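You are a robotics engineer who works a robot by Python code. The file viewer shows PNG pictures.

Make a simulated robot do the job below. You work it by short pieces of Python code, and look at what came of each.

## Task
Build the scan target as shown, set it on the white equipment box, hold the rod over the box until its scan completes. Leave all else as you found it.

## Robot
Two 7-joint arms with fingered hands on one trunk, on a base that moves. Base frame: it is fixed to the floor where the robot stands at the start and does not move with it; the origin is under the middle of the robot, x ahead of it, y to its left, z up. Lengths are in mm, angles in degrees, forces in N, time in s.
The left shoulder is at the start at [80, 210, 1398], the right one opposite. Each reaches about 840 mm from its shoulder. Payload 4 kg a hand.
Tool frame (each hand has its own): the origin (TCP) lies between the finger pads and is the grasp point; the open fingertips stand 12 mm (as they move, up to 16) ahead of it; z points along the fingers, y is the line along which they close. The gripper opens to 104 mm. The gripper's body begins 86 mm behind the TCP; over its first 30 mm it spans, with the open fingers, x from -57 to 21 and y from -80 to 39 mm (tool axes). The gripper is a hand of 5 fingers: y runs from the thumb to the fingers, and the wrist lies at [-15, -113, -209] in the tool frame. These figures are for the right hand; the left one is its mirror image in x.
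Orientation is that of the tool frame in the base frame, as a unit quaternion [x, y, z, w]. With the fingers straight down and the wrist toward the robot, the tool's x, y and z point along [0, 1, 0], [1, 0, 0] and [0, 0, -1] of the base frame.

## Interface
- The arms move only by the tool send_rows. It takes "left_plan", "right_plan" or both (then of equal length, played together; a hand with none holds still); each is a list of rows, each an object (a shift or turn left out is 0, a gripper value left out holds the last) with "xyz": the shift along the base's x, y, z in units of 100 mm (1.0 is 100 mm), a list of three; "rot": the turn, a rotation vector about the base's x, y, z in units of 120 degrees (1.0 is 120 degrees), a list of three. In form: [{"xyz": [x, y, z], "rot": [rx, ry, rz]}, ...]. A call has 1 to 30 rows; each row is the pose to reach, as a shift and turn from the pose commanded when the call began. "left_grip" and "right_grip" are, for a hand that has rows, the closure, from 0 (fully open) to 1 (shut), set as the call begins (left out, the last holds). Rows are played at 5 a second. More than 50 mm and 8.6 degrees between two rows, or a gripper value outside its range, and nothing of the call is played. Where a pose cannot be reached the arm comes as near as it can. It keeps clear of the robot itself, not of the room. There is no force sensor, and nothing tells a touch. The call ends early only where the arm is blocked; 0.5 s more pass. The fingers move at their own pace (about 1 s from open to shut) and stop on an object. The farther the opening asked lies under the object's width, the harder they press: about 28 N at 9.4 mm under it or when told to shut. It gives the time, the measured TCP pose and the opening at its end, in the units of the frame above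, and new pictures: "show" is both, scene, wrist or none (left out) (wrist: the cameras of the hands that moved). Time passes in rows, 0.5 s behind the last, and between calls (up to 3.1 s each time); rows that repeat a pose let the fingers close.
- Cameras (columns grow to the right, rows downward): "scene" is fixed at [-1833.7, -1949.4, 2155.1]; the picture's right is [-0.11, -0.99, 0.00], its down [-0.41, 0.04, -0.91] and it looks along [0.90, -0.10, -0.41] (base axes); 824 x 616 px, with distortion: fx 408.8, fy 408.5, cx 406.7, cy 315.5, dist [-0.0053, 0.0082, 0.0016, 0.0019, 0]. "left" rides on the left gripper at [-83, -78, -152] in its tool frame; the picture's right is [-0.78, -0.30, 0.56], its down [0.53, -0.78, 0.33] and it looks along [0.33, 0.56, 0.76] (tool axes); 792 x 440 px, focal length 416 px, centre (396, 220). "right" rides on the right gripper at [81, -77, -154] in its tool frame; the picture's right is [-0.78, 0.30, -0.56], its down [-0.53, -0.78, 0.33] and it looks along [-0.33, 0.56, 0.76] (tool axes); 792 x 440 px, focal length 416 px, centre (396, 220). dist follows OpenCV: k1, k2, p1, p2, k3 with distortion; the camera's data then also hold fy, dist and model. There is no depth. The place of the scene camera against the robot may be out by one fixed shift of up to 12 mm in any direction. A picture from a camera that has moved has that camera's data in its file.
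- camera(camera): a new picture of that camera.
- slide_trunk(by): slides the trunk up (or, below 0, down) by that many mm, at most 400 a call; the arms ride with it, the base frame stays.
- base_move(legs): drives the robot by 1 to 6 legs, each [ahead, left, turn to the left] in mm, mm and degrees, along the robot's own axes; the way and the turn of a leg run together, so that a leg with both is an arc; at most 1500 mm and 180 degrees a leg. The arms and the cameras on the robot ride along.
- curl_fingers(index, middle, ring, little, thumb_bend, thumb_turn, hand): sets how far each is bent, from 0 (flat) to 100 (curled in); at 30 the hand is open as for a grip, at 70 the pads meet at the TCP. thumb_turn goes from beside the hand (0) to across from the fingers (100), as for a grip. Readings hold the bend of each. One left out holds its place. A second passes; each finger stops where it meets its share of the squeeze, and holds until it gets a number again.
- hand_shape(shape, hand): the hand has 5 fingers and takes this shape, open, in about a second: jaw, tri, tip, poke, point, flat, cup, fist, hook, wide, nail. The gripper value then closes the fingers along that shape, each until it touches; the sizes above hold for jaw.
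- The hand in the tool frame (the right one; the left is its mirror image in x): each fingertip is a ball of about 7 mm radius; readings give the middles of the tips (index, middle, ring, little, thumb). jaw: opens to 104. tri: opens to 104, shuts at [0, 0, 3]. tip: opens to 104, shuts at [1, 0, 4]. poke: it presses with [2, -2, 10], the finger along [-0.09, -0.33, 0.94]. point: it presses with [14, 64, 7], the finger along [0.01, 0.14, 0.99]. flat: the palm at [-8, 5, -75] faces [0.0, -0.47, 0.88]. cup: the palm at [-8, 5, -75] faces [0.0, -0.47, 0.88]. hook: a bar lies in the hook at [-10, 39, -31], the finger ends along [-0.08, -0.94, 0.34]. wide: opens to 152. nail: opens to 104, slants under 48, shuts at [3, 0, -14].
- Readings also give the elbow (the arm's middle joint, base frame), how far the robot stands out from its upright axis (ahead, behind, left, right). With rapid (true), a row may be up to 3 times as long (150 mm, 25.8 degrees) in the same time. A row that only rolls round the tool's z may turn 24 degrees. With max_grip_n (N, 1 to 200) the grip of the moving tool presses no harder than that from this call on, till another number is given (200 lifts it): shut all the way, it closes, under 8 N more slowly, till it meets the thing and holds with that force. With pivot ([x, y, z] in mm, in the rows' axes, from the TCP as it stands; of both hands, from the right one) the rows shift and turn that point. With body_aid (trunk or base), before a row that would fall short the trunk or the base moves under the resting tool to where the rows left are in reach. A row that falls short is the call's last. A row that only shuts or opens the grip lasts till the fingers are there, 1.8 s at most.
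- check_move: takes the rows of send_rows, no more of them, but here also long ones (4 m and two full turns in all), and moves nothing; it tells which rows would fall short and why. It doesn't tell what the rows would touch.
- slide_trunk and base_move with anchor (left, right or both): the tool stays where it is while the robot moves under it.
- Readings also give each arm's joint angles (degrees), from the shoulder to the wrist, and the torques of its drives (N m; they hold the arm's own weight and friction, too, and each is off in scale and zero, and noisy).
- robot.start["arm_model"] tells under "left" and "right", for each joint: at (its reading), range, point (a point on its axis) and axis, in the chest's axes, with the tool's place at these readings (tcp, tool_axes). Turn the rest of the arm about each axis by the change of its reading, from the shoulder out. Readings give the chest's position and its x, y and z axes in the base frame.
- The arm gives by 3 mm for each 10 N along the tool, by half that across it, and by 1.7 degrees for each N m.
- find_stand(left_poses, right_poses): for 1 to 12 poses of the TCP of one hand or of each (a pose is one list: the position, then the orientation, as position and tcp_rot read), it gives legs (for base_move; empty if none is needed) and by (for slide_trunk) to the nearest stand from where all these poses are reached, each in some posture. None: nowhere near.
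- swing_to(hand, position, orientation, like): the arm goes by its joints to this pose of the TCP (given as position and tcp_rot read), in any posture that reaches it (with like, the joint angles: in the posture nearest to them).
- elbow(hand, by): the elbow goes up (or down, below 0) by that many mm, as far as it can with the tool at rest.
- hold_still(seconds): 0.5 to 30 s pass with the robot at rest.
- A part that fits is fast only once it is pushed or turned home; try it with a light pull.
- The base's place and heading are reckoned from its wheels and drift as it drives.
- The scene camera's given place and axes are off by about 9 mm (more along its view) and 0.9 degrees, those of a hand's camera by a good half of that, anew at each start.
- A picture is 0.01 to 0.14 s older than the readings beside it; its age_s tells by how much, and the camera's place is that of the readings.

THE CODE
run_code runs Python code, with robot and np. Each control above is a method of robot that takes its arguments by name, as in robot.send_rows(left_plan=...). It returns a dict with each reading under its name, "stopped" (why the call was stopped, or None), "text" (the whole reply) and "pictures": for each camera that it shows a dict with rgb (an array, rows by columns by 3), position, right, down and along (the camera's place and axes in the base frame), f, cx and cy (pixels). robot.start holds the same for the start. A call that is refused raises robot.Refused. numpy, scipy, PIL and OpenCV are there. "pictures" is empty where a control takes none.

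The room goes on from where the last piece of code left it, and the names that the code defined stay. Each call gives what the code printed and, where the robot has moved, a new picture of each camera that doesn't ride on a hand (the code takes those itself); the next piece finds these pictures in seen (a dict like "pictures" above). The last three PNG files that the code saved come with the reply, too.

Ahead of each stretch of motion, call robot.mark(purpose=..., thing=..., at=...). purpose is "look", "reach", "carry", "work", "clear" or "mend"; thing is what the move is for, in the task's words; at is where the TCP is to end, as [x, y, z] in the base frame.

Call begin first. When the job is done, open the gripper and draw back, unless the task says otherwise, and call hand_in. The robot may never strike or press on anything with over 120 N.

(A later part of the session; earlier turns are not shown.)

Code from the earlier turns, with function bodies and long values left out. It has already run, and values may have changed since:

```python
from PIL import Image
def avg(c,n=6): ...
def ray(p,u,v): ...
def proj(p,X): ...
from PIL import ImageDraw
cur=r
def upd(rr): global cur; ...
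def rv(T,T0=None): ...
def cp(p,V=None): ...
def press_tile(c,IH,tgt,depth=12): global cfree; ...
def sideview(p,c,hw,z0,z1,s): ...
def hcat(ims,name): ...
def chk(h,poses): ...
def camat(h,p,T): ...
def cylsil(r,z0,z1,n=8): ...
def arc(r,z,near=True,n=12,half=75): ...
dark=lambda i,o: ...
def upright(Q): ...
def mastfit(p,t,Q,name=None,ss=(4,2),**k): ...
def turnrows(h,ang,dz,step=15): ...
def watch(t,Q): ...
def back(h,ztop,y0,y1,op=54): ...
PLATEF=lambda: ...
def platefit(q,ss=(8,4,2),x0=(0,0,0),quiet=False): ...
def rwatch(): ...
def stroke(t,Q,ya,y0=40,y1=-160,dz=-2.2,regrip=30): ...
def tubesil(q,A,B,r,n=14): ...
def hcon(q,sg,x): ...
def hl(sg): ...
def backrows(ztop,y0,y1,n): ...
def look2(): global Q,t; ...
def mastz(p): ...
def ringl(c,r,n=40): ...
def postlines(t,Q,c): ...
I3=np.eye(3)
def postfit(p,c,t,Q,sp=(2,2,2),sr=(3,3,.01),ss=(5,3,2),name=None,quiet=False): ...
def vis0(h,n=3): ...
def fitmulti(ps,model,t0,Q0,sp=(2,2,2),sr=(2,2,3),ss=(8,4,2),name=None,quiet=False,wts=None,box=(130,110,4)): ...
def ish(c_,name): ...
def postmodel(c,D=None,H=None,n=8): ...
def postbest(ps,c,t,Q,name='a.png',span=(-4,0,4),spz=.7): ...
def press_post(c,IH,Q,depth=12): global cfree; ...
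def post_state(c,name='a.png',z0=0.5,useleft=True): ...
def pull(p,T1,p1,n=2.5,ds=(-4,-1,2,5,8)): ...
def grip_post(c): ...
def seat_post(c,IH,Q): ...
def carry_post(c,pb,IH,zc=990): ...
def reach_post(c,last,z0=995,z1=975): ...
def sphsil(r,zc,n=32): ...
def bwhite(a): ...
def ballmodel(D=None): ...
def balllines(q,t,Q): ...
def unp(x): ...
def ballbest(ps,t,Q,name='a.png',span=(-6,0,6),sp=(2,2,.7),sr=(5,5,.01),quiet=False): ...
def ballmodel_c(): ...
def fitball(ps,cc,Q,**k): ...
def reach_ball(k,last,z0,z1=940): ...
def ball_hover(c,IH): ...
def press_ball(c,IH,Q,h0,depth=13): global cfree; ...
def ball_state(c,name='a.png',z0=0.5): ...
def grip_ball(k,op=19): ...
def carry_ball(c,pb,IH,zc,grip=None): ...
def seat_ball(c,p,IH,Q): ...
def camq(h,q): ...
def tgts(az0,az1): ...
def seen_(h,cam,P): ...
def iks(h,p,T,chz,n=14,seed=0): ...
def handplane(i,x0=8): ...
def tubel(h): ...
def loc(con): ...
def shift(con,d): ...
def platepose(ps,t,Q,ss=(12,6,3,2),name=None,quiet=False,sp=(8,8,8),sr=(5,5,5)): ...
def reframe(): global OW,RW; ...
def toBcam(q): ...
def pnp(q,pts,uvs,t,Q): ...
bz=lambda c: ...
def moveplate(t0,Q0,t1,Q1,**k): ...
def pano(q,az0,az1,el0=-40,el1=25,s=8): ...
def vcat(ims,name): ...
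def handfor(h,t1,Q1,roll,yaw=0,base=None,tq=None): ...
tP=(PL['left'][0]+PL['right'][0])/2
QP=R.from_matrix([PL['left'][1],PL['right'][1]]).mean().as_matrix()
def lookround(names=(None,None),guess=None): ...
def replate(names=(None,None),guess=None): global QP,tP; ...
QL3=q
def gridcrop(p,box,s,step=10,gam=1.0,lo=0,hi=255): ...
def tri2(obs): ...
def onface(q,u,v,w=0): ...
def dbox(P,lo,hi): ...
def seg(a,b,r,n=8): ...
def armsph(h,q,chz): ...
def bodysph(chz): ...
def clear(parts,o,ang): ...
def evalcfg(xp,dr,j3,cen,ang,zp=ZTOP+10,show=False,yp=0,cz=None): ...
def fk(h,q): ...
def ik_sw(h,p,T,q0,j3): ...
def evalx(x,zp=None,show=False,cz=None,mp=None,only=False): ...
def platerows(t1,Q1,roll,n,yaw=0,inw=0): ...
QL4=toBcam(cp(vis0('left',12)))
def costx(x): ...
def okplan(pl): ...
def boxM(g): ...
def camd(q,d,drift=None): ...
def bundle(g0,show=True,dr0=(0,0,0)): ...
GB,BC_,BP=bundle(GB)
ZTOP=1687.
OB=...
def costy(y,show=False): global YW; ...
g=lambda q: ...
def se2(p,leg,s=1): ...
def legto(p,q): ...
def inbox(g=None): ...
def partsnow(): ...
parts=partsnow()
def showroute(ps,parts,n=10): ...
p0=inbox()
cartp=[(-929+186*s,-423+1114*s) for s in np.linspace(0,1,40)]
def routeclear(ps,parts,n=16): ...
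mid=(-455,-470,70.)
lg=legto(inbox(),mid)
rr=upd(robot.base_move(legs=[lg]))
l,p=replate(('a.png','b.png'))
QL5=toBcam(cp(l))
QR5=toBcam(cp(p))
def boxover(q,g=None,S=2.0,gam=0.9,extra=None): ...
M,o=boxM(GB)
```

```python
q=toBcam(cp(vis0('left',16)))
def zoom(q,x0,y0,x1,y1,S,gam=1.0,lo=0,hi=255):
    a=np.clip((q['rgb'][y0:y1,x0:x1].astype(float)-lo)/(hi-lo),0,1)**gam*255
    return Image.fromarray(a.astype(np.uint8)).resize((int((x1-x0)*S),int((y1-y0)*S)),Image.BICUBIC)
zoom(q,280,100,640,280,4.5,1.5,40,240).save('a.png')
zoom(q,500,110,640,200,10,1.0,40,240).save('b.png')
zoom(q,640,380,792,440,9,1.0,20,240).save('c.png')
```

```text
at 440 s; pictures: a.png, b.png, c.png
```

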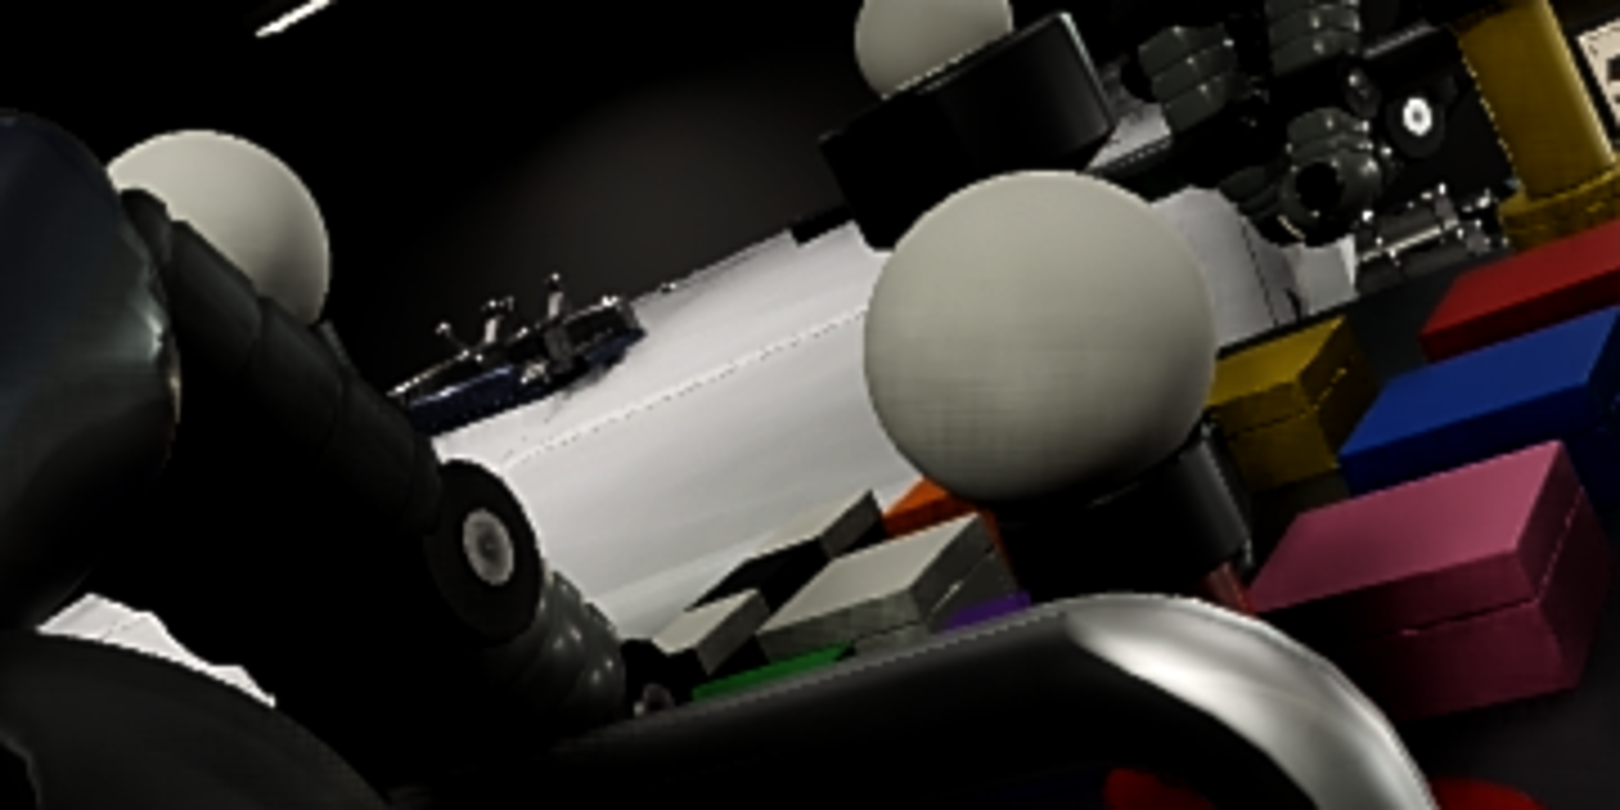

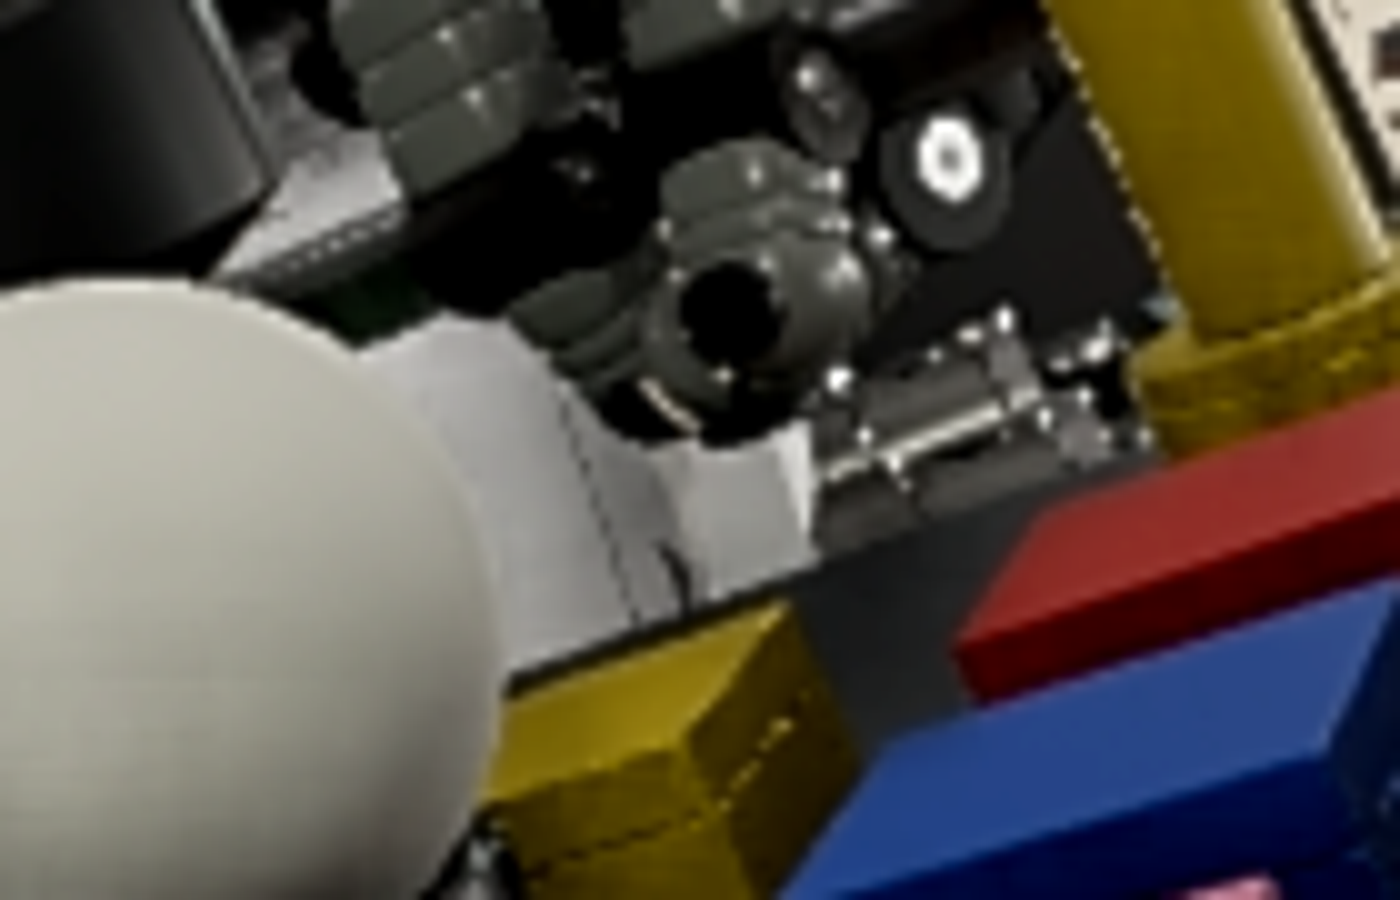

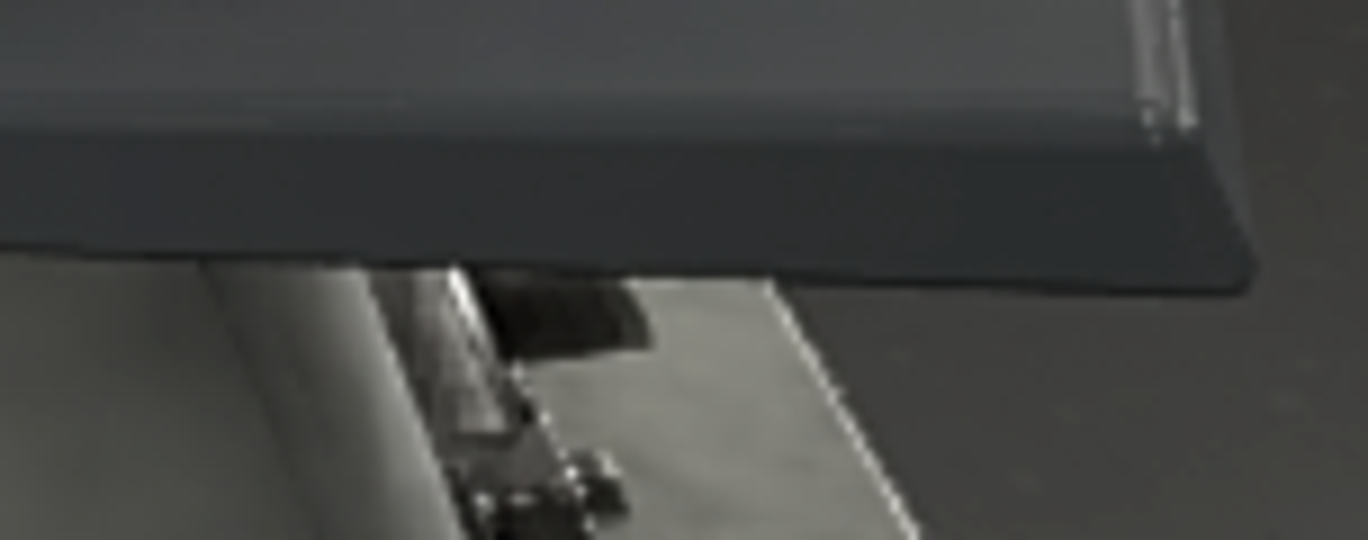

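```python
def stretch(q,x0,y0,x1,y1,S,lo,hi):
    a=np.clip((q['rgb'][y0:y1,x0:x1].astype(float).mean(2)-lo)/(hi-lo),0,1)*255
    return Image.fromarray(a.astype(np.uint8)).resize((int((x1-x0)*S),int((y1-y0)*S)),Image.BICUBIC).convert('RGB')
def drawl(im,q,x0,y0,S,lines,g=None,n=60):
    g=GB if g is None else g;M,o=boxM(g);d=ImageDraw.Draw(im)
    for A,B,c in lines:
        for s in np.linspace(0,1,n):
            X=o+M@(np.array(A,float)*(1-s)+np.array(B,float)*s)
            if (X-q['position'])@q['along']>30:
                u=(np.ravel(proj(q,X))-[x0,y0]+.5)*S-.5;d.ellipse([u[0]-1,u[1]-1,u[0]+1,u[1]+1],fill=c)
    return im
Z=ZTOP
LN=[((a,0,Z),(a,898,Z),c) for a,c in ((0,(255,0,0)),(100,(0,200,0)),(200,(0,0,255)),(400,(255,0,255)),(1142,(255,0,0)))]+[((0,0,Z),(1142,0,Z),(255,0,0)),((0,898,Z),(1142,898,Z),(255,0,0))]
QL5=q
drawl(stretch(q,360,140,500,260,9,150,235),q,360,140,9,LN).save('a.png')
ims=[]
for qq in (QL3,QL4):
    M,o=boxM(GB);u=np.ravel(proj(qq,o+M@[100,100,Z]));x0,y0=int(u[0]-70),int(u[1]-60);print(u)
    ims.append(drawl(stretch(qq,x0,y0,min(x0+170,792),y0+100,8,90,235),qq,x0,y0,8,LN))
vcat(ims).save('b.png')
S3=avg('scene',16)
stretch(S3,0,180,210,240,7.5,190,255).save('c.png')
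```

```text
[523.1 189.9]
[611.7 127.9]
Traceback (most recent call last):
  File "code168", line 20, in <module>
    vcat(ims).save('b.png')
    ~~~~^^^^^
TypeError: vcat() missing 1 required positional argument: 'name'
at 440 s; pictures: a.png
```

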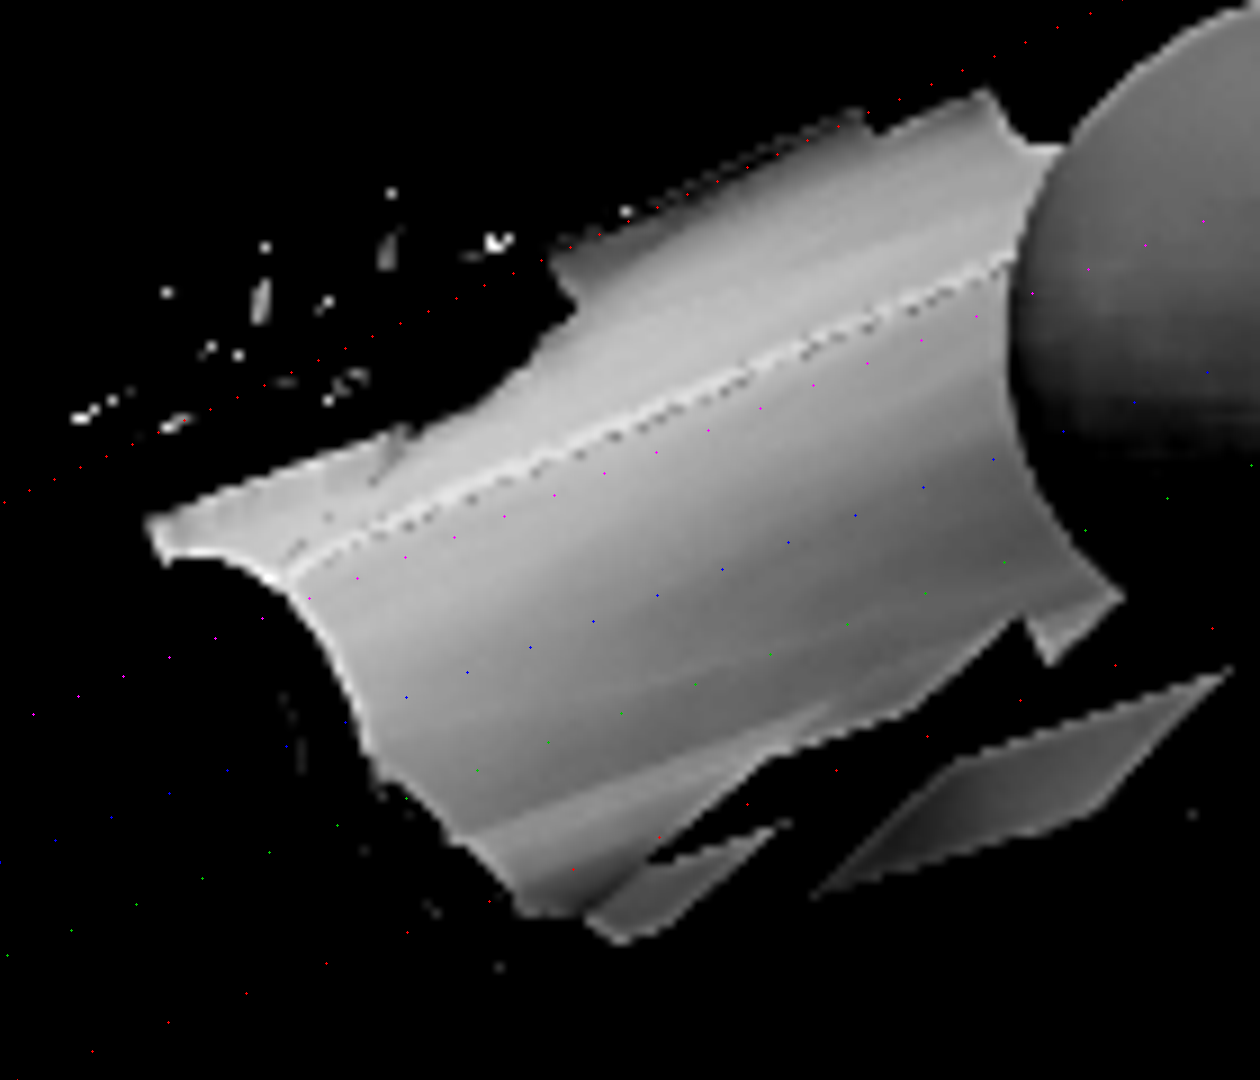

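```python
vcat(ims,'b.png')
S3=avg('scene',16)
stretch(S3,0,180,210,240,7.5,190,255).save('c.png')
```

```text
at 440 s; pictures: b.png, c.png
```

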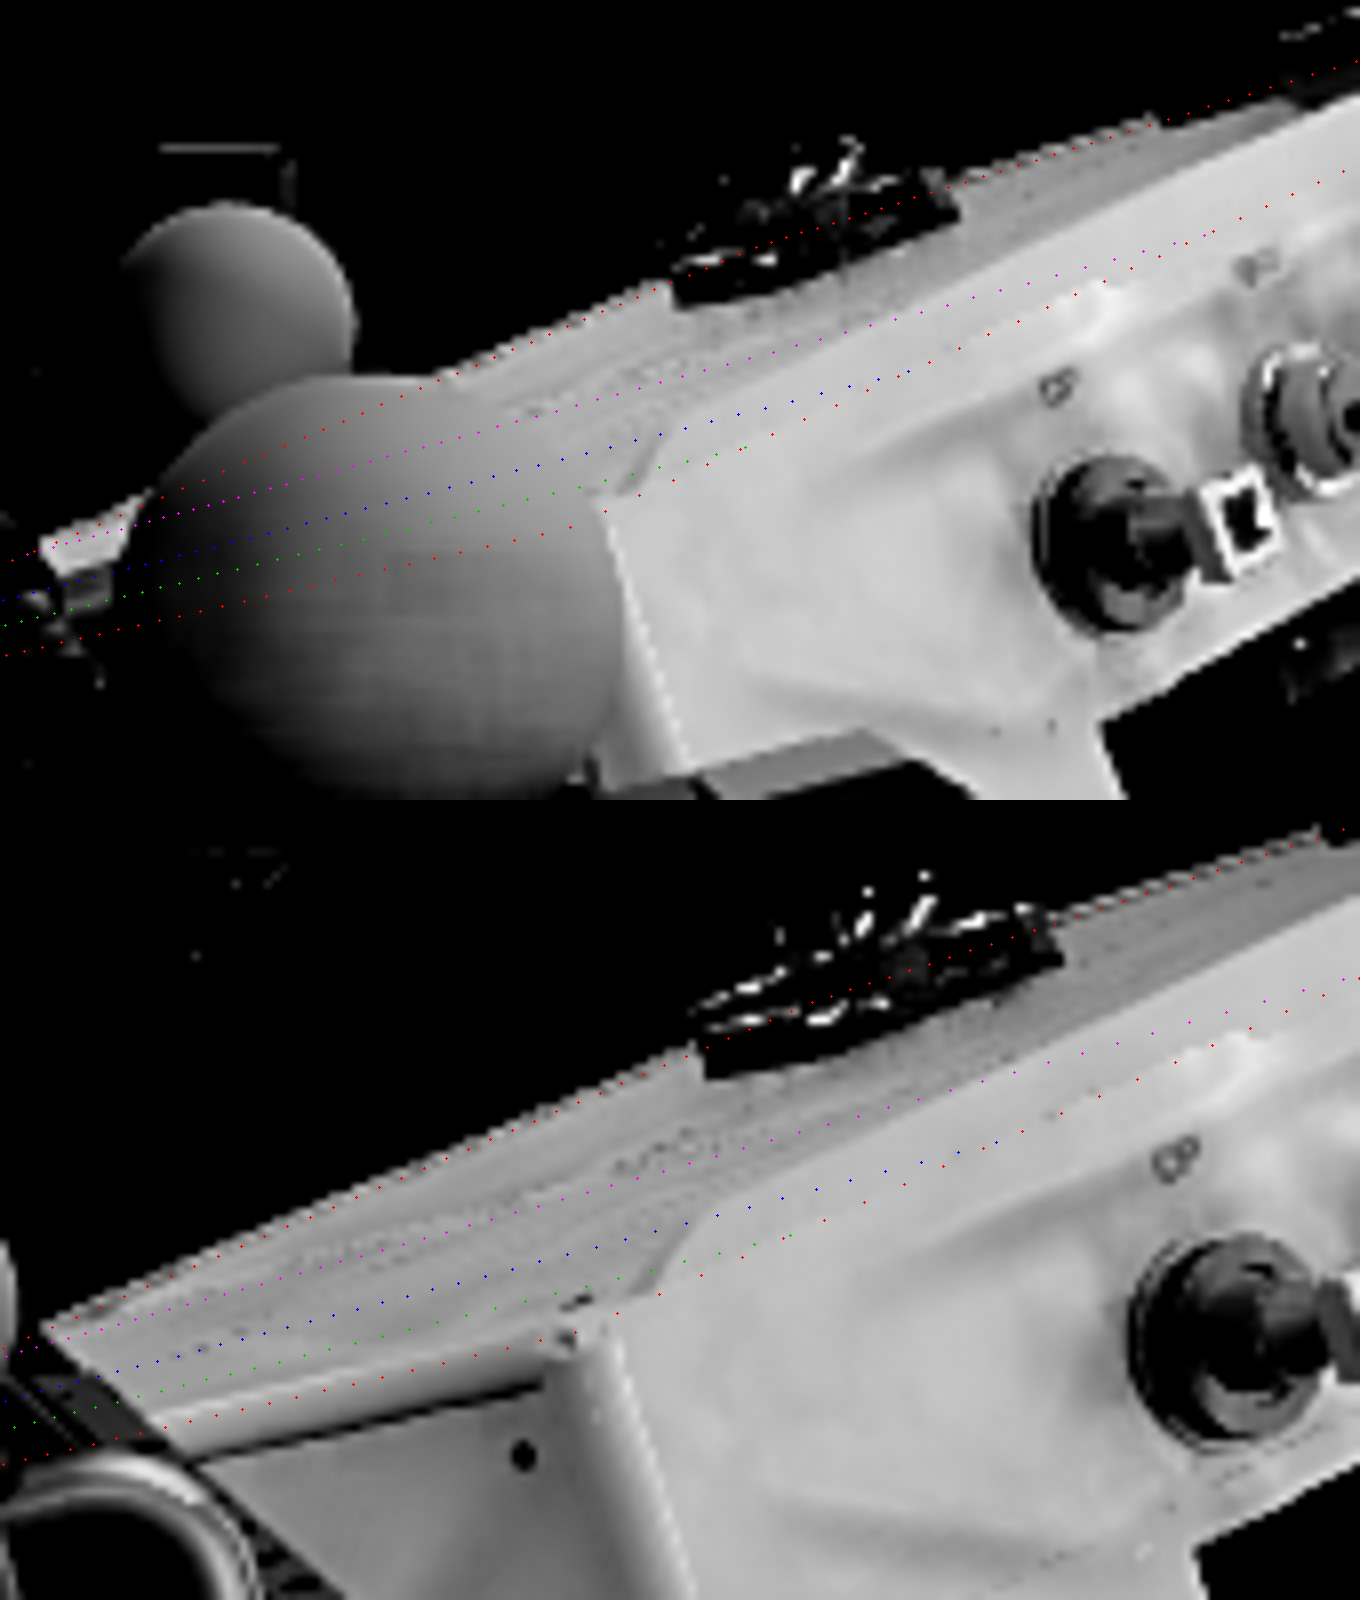

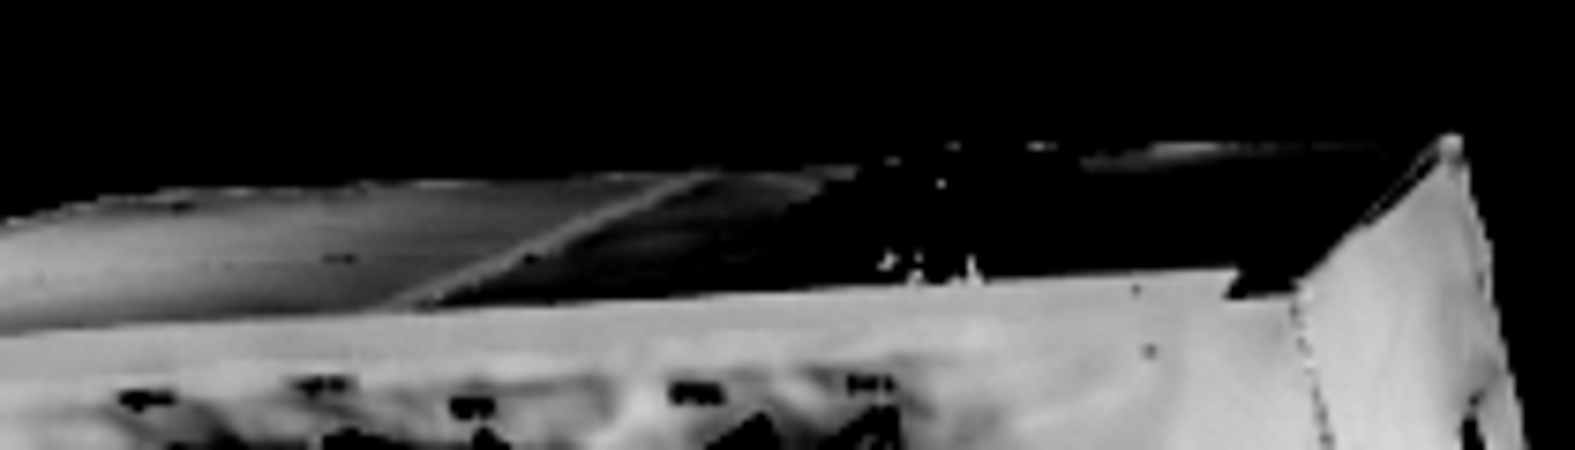

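```python
g_,cams_,BP_=bundle(GB)
SC=cams_['S'];M,o=boxM(GB)
def plane(q,u1,u2):
    o1,d1=ray(q,*u1);_,d2=ray(q,*u2);n=np.cross(d1,d2);return o1,n/np.linalg.norm(n)
sS=[((390+.5)/7.5-.5,180+(305+.5)/7.5-.5),((700+.5)/7.5-.5,180+(178+.5)/7.5-.5)]
s5=[(360+300/9-.5,140+570/9-.5),(360+1000/9-.5,140+262/9-.5)]
o1,n1=plane(SC,*sS)
for u in s5:
    oo,d=ray(QL5,*u);s=(o1-oo)@n1/(d@n1);print((oo+s*d-o)@M)
# far edge check in QL5
for u in [(360+560/9-.5,140+250/9-.5),(360+850/9-.5,140+112/9-.5)]:
    oo,d=ray(QL5,*u);s=(1142-(oo-o)@M[:,0])/(d@M[:,0]);print('far',(oo+s*d-o)@M)
```

```text
box [540.7, 252.9, 9.5, 1686.9, 658.8, 898.3, 1141.8] sd [5.2, 4.5, 0.2, 3.8, 5.0, 9.0, 7.1] drift [56.5  1.4 -1.8]
{'sLT': [3, 44, 1649], 'sLB1': [4, 43, 692], 'sLB2': [5, 266, 692], 'sLB3': [4, 562, 696], 'sLB4': [4, 878, 693], 'BLb': [2, 897, 658], 'BLt': [-2, 899, 1686], 'palBL': [-122, 1102, 659], 'open': [233, 0, 1521], 'dot': [210, 0, 1529], 'cor': [12, -1, 1684], 'ktip': [276, -62, 1587], 'blue': [268, -10, 1588], 'k2hole': [402, -37, 1594], 'k2tip': [411, -85, 1598], 'k3tip': [510, -84, 1597], 'brR': [350, -10, 771], 'brL': [111, -20, 771], 'bolt1': [165, -34, 674], 'bolt2': [243, -34, 674], 'scr': [21, 0, 822], 'FRb': [1141, 1, 662], 'FRt': [1143, -1, 1690], 'BRt': [1141, 898, 1688], 'foot': [84, 312, 2], 'palFR': [1149, -137, 657], 'lipA': [67, 0, 1708], 'lipC': [1110, -2, 1714], 'FLb': [4, -1, 659], 'opL': [31, 2, 840]}
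big {'cor:q3': [0.4, 2.8], 'blue:S': [-5.6, -1.0], 'brR:S': [-1.6, -0.2], 'brL:q4': [4.8, 0.0]}
q1 [-0.14, 0.58, -0.15, 0.02, 0.05, 0.01]
q2 [0.0, 0.31, -0.02, 0.0, 0.08, -0.05]
q3 [-0.28, -0.47, 0.24, 0.04, -0.01, 0.05]
q4 [0.27, 0.09, -0.0, 0.02, -0.05, 0.01]
L0 [-0.05, -0.08, 0.26, 0.0, 0.01, -0.0]
S [2.73, 2.89, -4.94, 0.24, -0.13, -0.22]
[ 466.8  437.  1686.7]
[ 471.2  215.3 1688.5]
far [1142.   522.7 1688.1]
far [1142.   373.  1691.2]
at 440 s; pictures: none, as the robot has not moved
```

```python
QR5=toBcam(cp(vis0('right',12)))
im=zoom(QR5,500,370,640,440,10,0.8);drawl(im,QR5,500,370,10,[((0,898,Z),(0,898,659),(255,0,0)),((10,898,Z),(10,898,659),(0,255,0)),((20,898,Z),(20,898,659),(0,0,255))],n=300).save('a.png')
im=zoom(QL5,330,385,480,440,10,0.8).save('b.png')
```

```text
at 440 s; pictures: a.png, b.png
```

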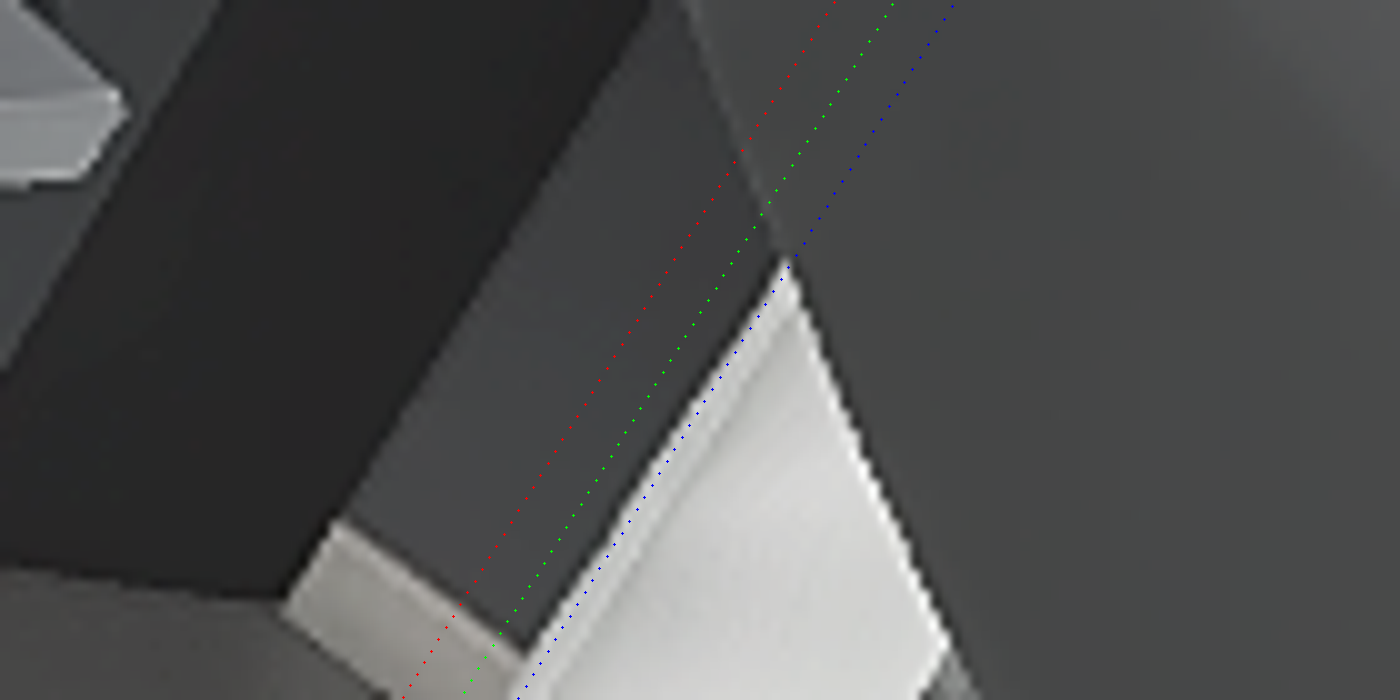

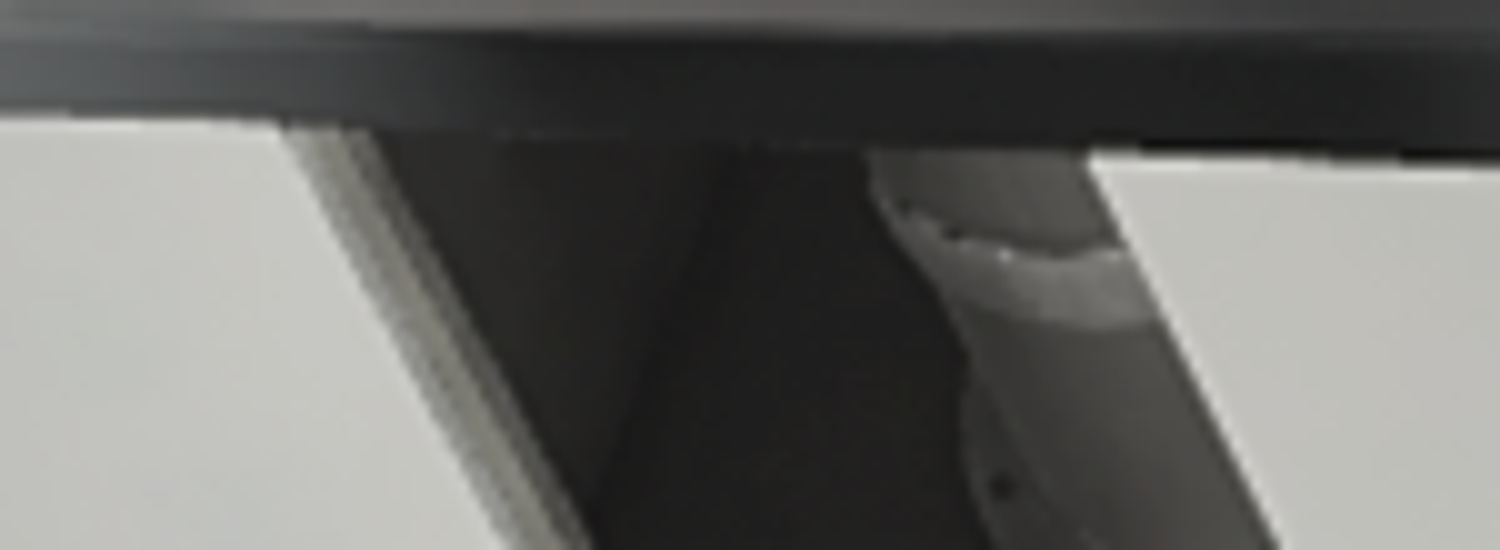

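```python
parts=partsnow();end=(-385,-55,29.5)
print(routeclear([inbox(),end],parts,30))
m2=(-470,-200,45.)
print(routeclear([inbox(),m2,end],parts,30))
m2=(-470,-90,33.)
print(routeclear([inbox(),m2,end],parts,30))
```

```text
([('plate/lip', 17), ('plate/box', 26), ('rhand/lip', 42), ('relbow/box', 46), ('rhand/box', 54), ('lhand/box', 54), ('rwrist/lip', 72)], 136)
([('plate/lip', 19), ('plate/box', 26), ('rhand/lip', 44), ('relbow/box', 46), ('rhand/box', 54), ('lhand/box', 54), ('rwrist/lip', 71)], 116)
([('plate/lip', 20), ('plate/box', 26), ('rhand/lip', 43), ('relbow/box', 46), ('rhand/box', 54), ('lhand/box', 54), ('rwrist/lip', 74)], 93)
at 440 s; pictures: none, as the robot has not moved
```

```python
end=(-390,-50,29.5)
print(routeclear([inbox(),end],parts,30))
lg=legto(inbox(),end);print(lg)
rr=upd(robot.base_move(legs=[lg]));print(rr['text'].split('\n')[0]);reframe();print(inbox())
l,p=replate()
QL6=toBcam(cp(l));QR6=toBcam(cp(p))
boxover(QL6,gam=1.1).save('a.png');boxover(QR6,gam=1.1).save('b.png')
print((QL6['position']-o)@M,(QR6['position']-o)@M, cur['left_joint torques'],cur['right_joint torques'])
```

```text
([('plate/lip', 20), ('plate/box', 26), ('relbow/box', 41), ('rhand/lip', 43), ('rhand/box', 54), ('lhand/box', 54), ('rwrist/lip', 71)], 133)
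[365.9180457430556, 217.73012768707514, -40.38864362289456]
clock: 443.8
[-395.2  -56.8   28.8]
left score 218 plate [ 550.7    0.4 1728.3] [0.3 3.3 0.2] tube in hand [ -1.1  -0.5 -20.7]
right score 262 plate [ 553.3   -1.2 1728.9] [ 0.3  3.5 -0.1] tube in hand [ -2.5  -0.1 -19. ]
0.0 0.0 [13.8, 108.2, 10.7, 43.8, 71.7, -96.9, -18.4] [14.6, 108.5, 9.5, 44.9, 71.4, -97.6, -17.0]
[-133.5  370.4 1817.9] [  97.4  -64.1 1817.8] [0.24, 22.92, 1.7, 3.37, 0.9, 3.86, 0.08] [1.17, 17.08, 2.97, 4.04, 1.44, 2.59, 0.41]
at 444 s; pictures: scene, a.png, b.png
```

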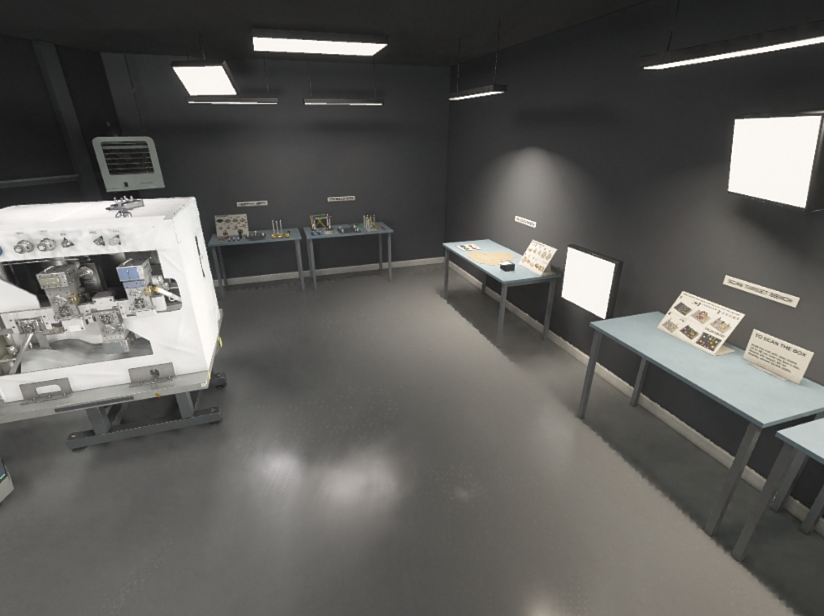

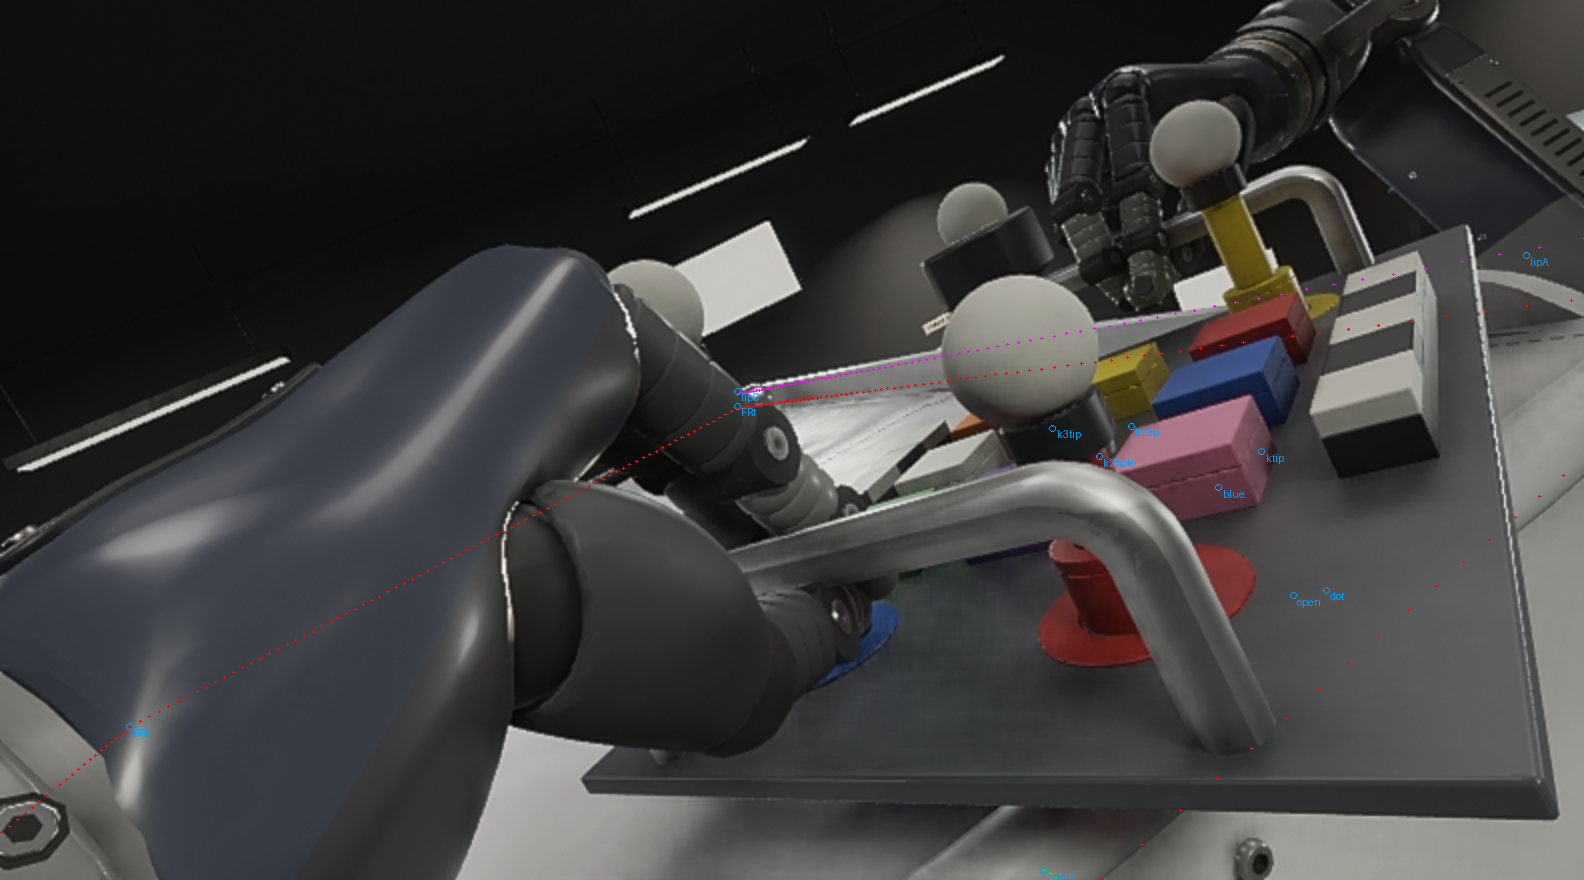

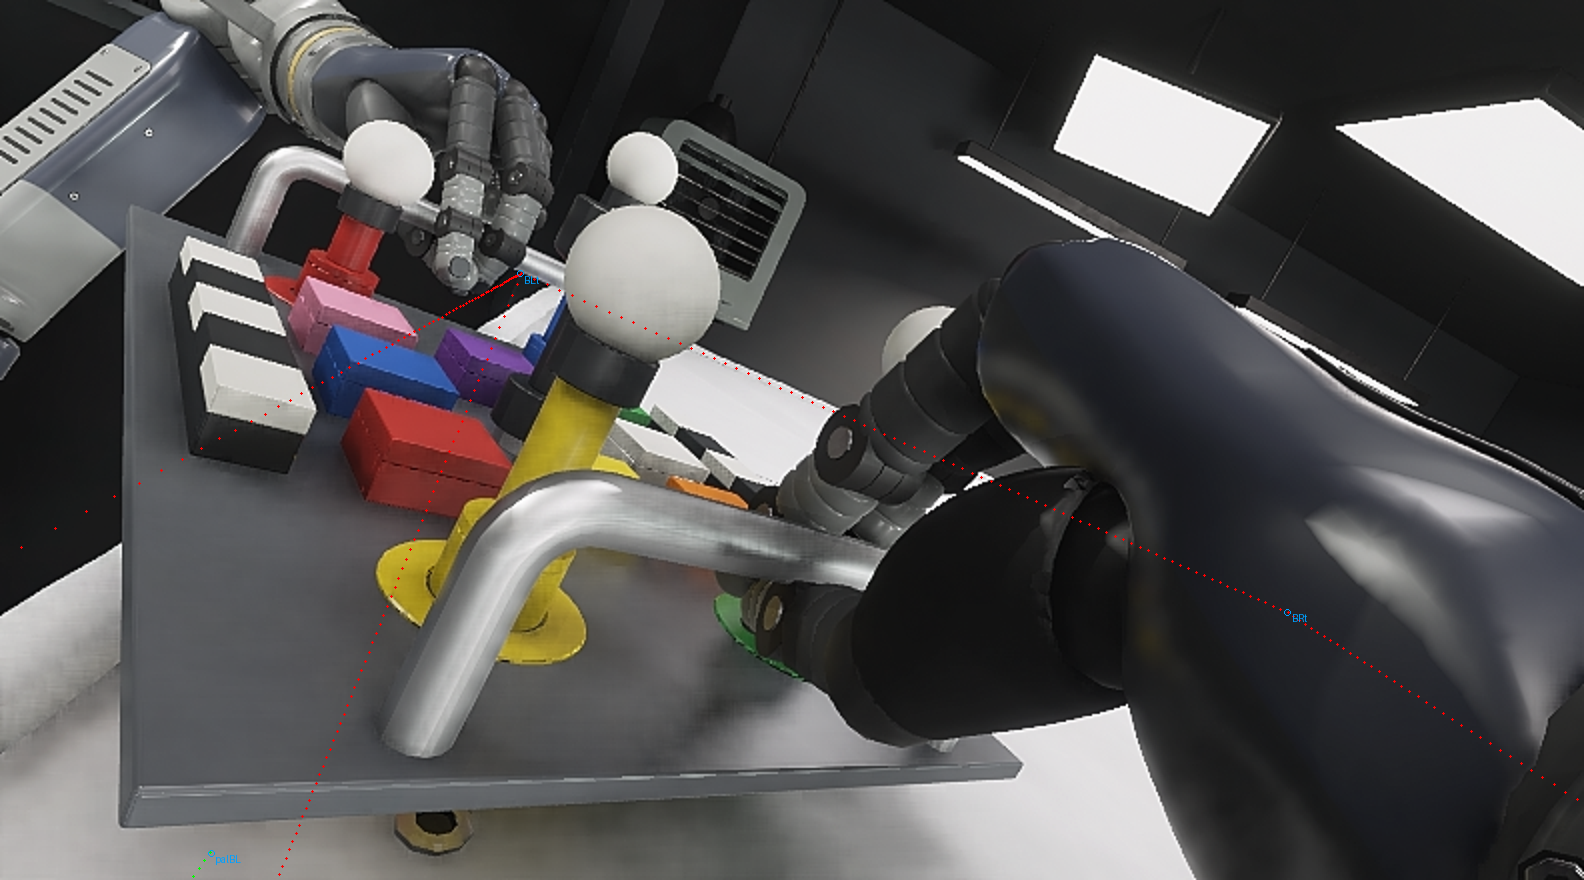

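```python
QL6=toBcam(cp(vis0('left',10)));QR6=toBcam(cp(vis0('right',10)))
M,o=boxM(GB)
def onb(q,u,ax,val,g=None):
    M,o=boxM(GB if g is None else g);oo,d=ray(q,*u);oo=(oo-o)@M;d=d@M;return oo+d*(val-oo[ax])/d[ax]
h2=lambda x,y:((x+.5)/2-.5,(y+.5)/2-.5)
for nm,u in [('edge',(2,613)),('edge',(120,546)),('edge',(482,326)),('edge',(545,286)),('inner',(2,755)),('inner',(118,668)),('back',(692,346)),('back',(836,409)),('bolt',(435,830)),('boltL',(396,826)),('boltR',(474,828))]:
    print('R',nm,onb(QR6,h2(*u),2,Z).round(),onb(QR6,h2(*u),2,Z-6).round())
for nm,u in [('liptop',(770,384)),('liptop',(940,351)),('liptop',(1100,324)),('liptop',(1200,307)),('liptop',(1480,268))]: print('L',nm,onb(QL6,h2(*u),2,1711).round())
for nm,u in [('lipbot',(790,401)),('lipbot',(940,388)),('lipbot',(1490,341)),('lipbot',(1580,333)),('inner',(910,878)),('inner',(1020,806)),('inner',(1510,420)),('inner',(1580,365)),('outer',(1100,878)),('outer',(1185,808)),('outer',(1520,530)),('outer',(1582,478))]: print('L',nm,onb(QL6,h2(*u),2,Z).round())
zoom(QL6,700,100,792,300,6,1.0,20,230).save('a.png')
zoom(QR6,160,390,290,440,10,1.0,20,250).save('b.png')
zoom(QL6,340,140,660,220,5,1.0,20,250).save('c.png')
```

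```text
R edge [  12.  113. 1687.] [   8.  121. 1681.]
R edge [  13.  149. 1687.] [   9.  159. 1681.]
R edge [  23.  558. 1687.] [  19.  587. 1681.]
R edge [  29.  881. 1687.] [  25.  925. 1681.]
R inner [  35.   77. 1687.] [  32.   84. 1681.]
R inner [  37.  106. 1687.] [  34.  114. 1681.]
R back [ 204.  921. 1687.] [ 209.  966. 1681.]
R back [ 401.  929. 1687.] [ 415.  974. 1681.]
R bolt [ 106.   85. 1687.] [ 107.   92. 1681.]
R boltL [  99.   84. 1687.] [  99.   90. 1681.]
R boltR [ 114.   88. 1687.] [ 114.   95. 1681.]
L liptop [1001.  -19. 1711.]
L liptop [ 526.  -16. 1711.]
L liptop [ 307.   -5. 1711.]
L liptop [ 223.   -1. 1711.]
L liptop [  74.   17. 1711.]
L lipbot [ 910.   -2. 1687.]
L lipbot [ 498.   15. 1687.]
L lipbot [  68.   34. 1687.]
L lipbot [  40.   35. 1687.]
L inner [  35.  334. 1687.]
L inner [  31.  304. 1687.]
L inner [  28.  102. 1687.]
L inner [  28.   63. 1687.]
L outer [   1.  307. 1687.]
L outer [  -0.  283. 1687.]
L outer [  -4.  165. 1687.]
L outer [  -4.  137. 1687.]
at 444 s; pictures: a.png, b.png, c.png
```

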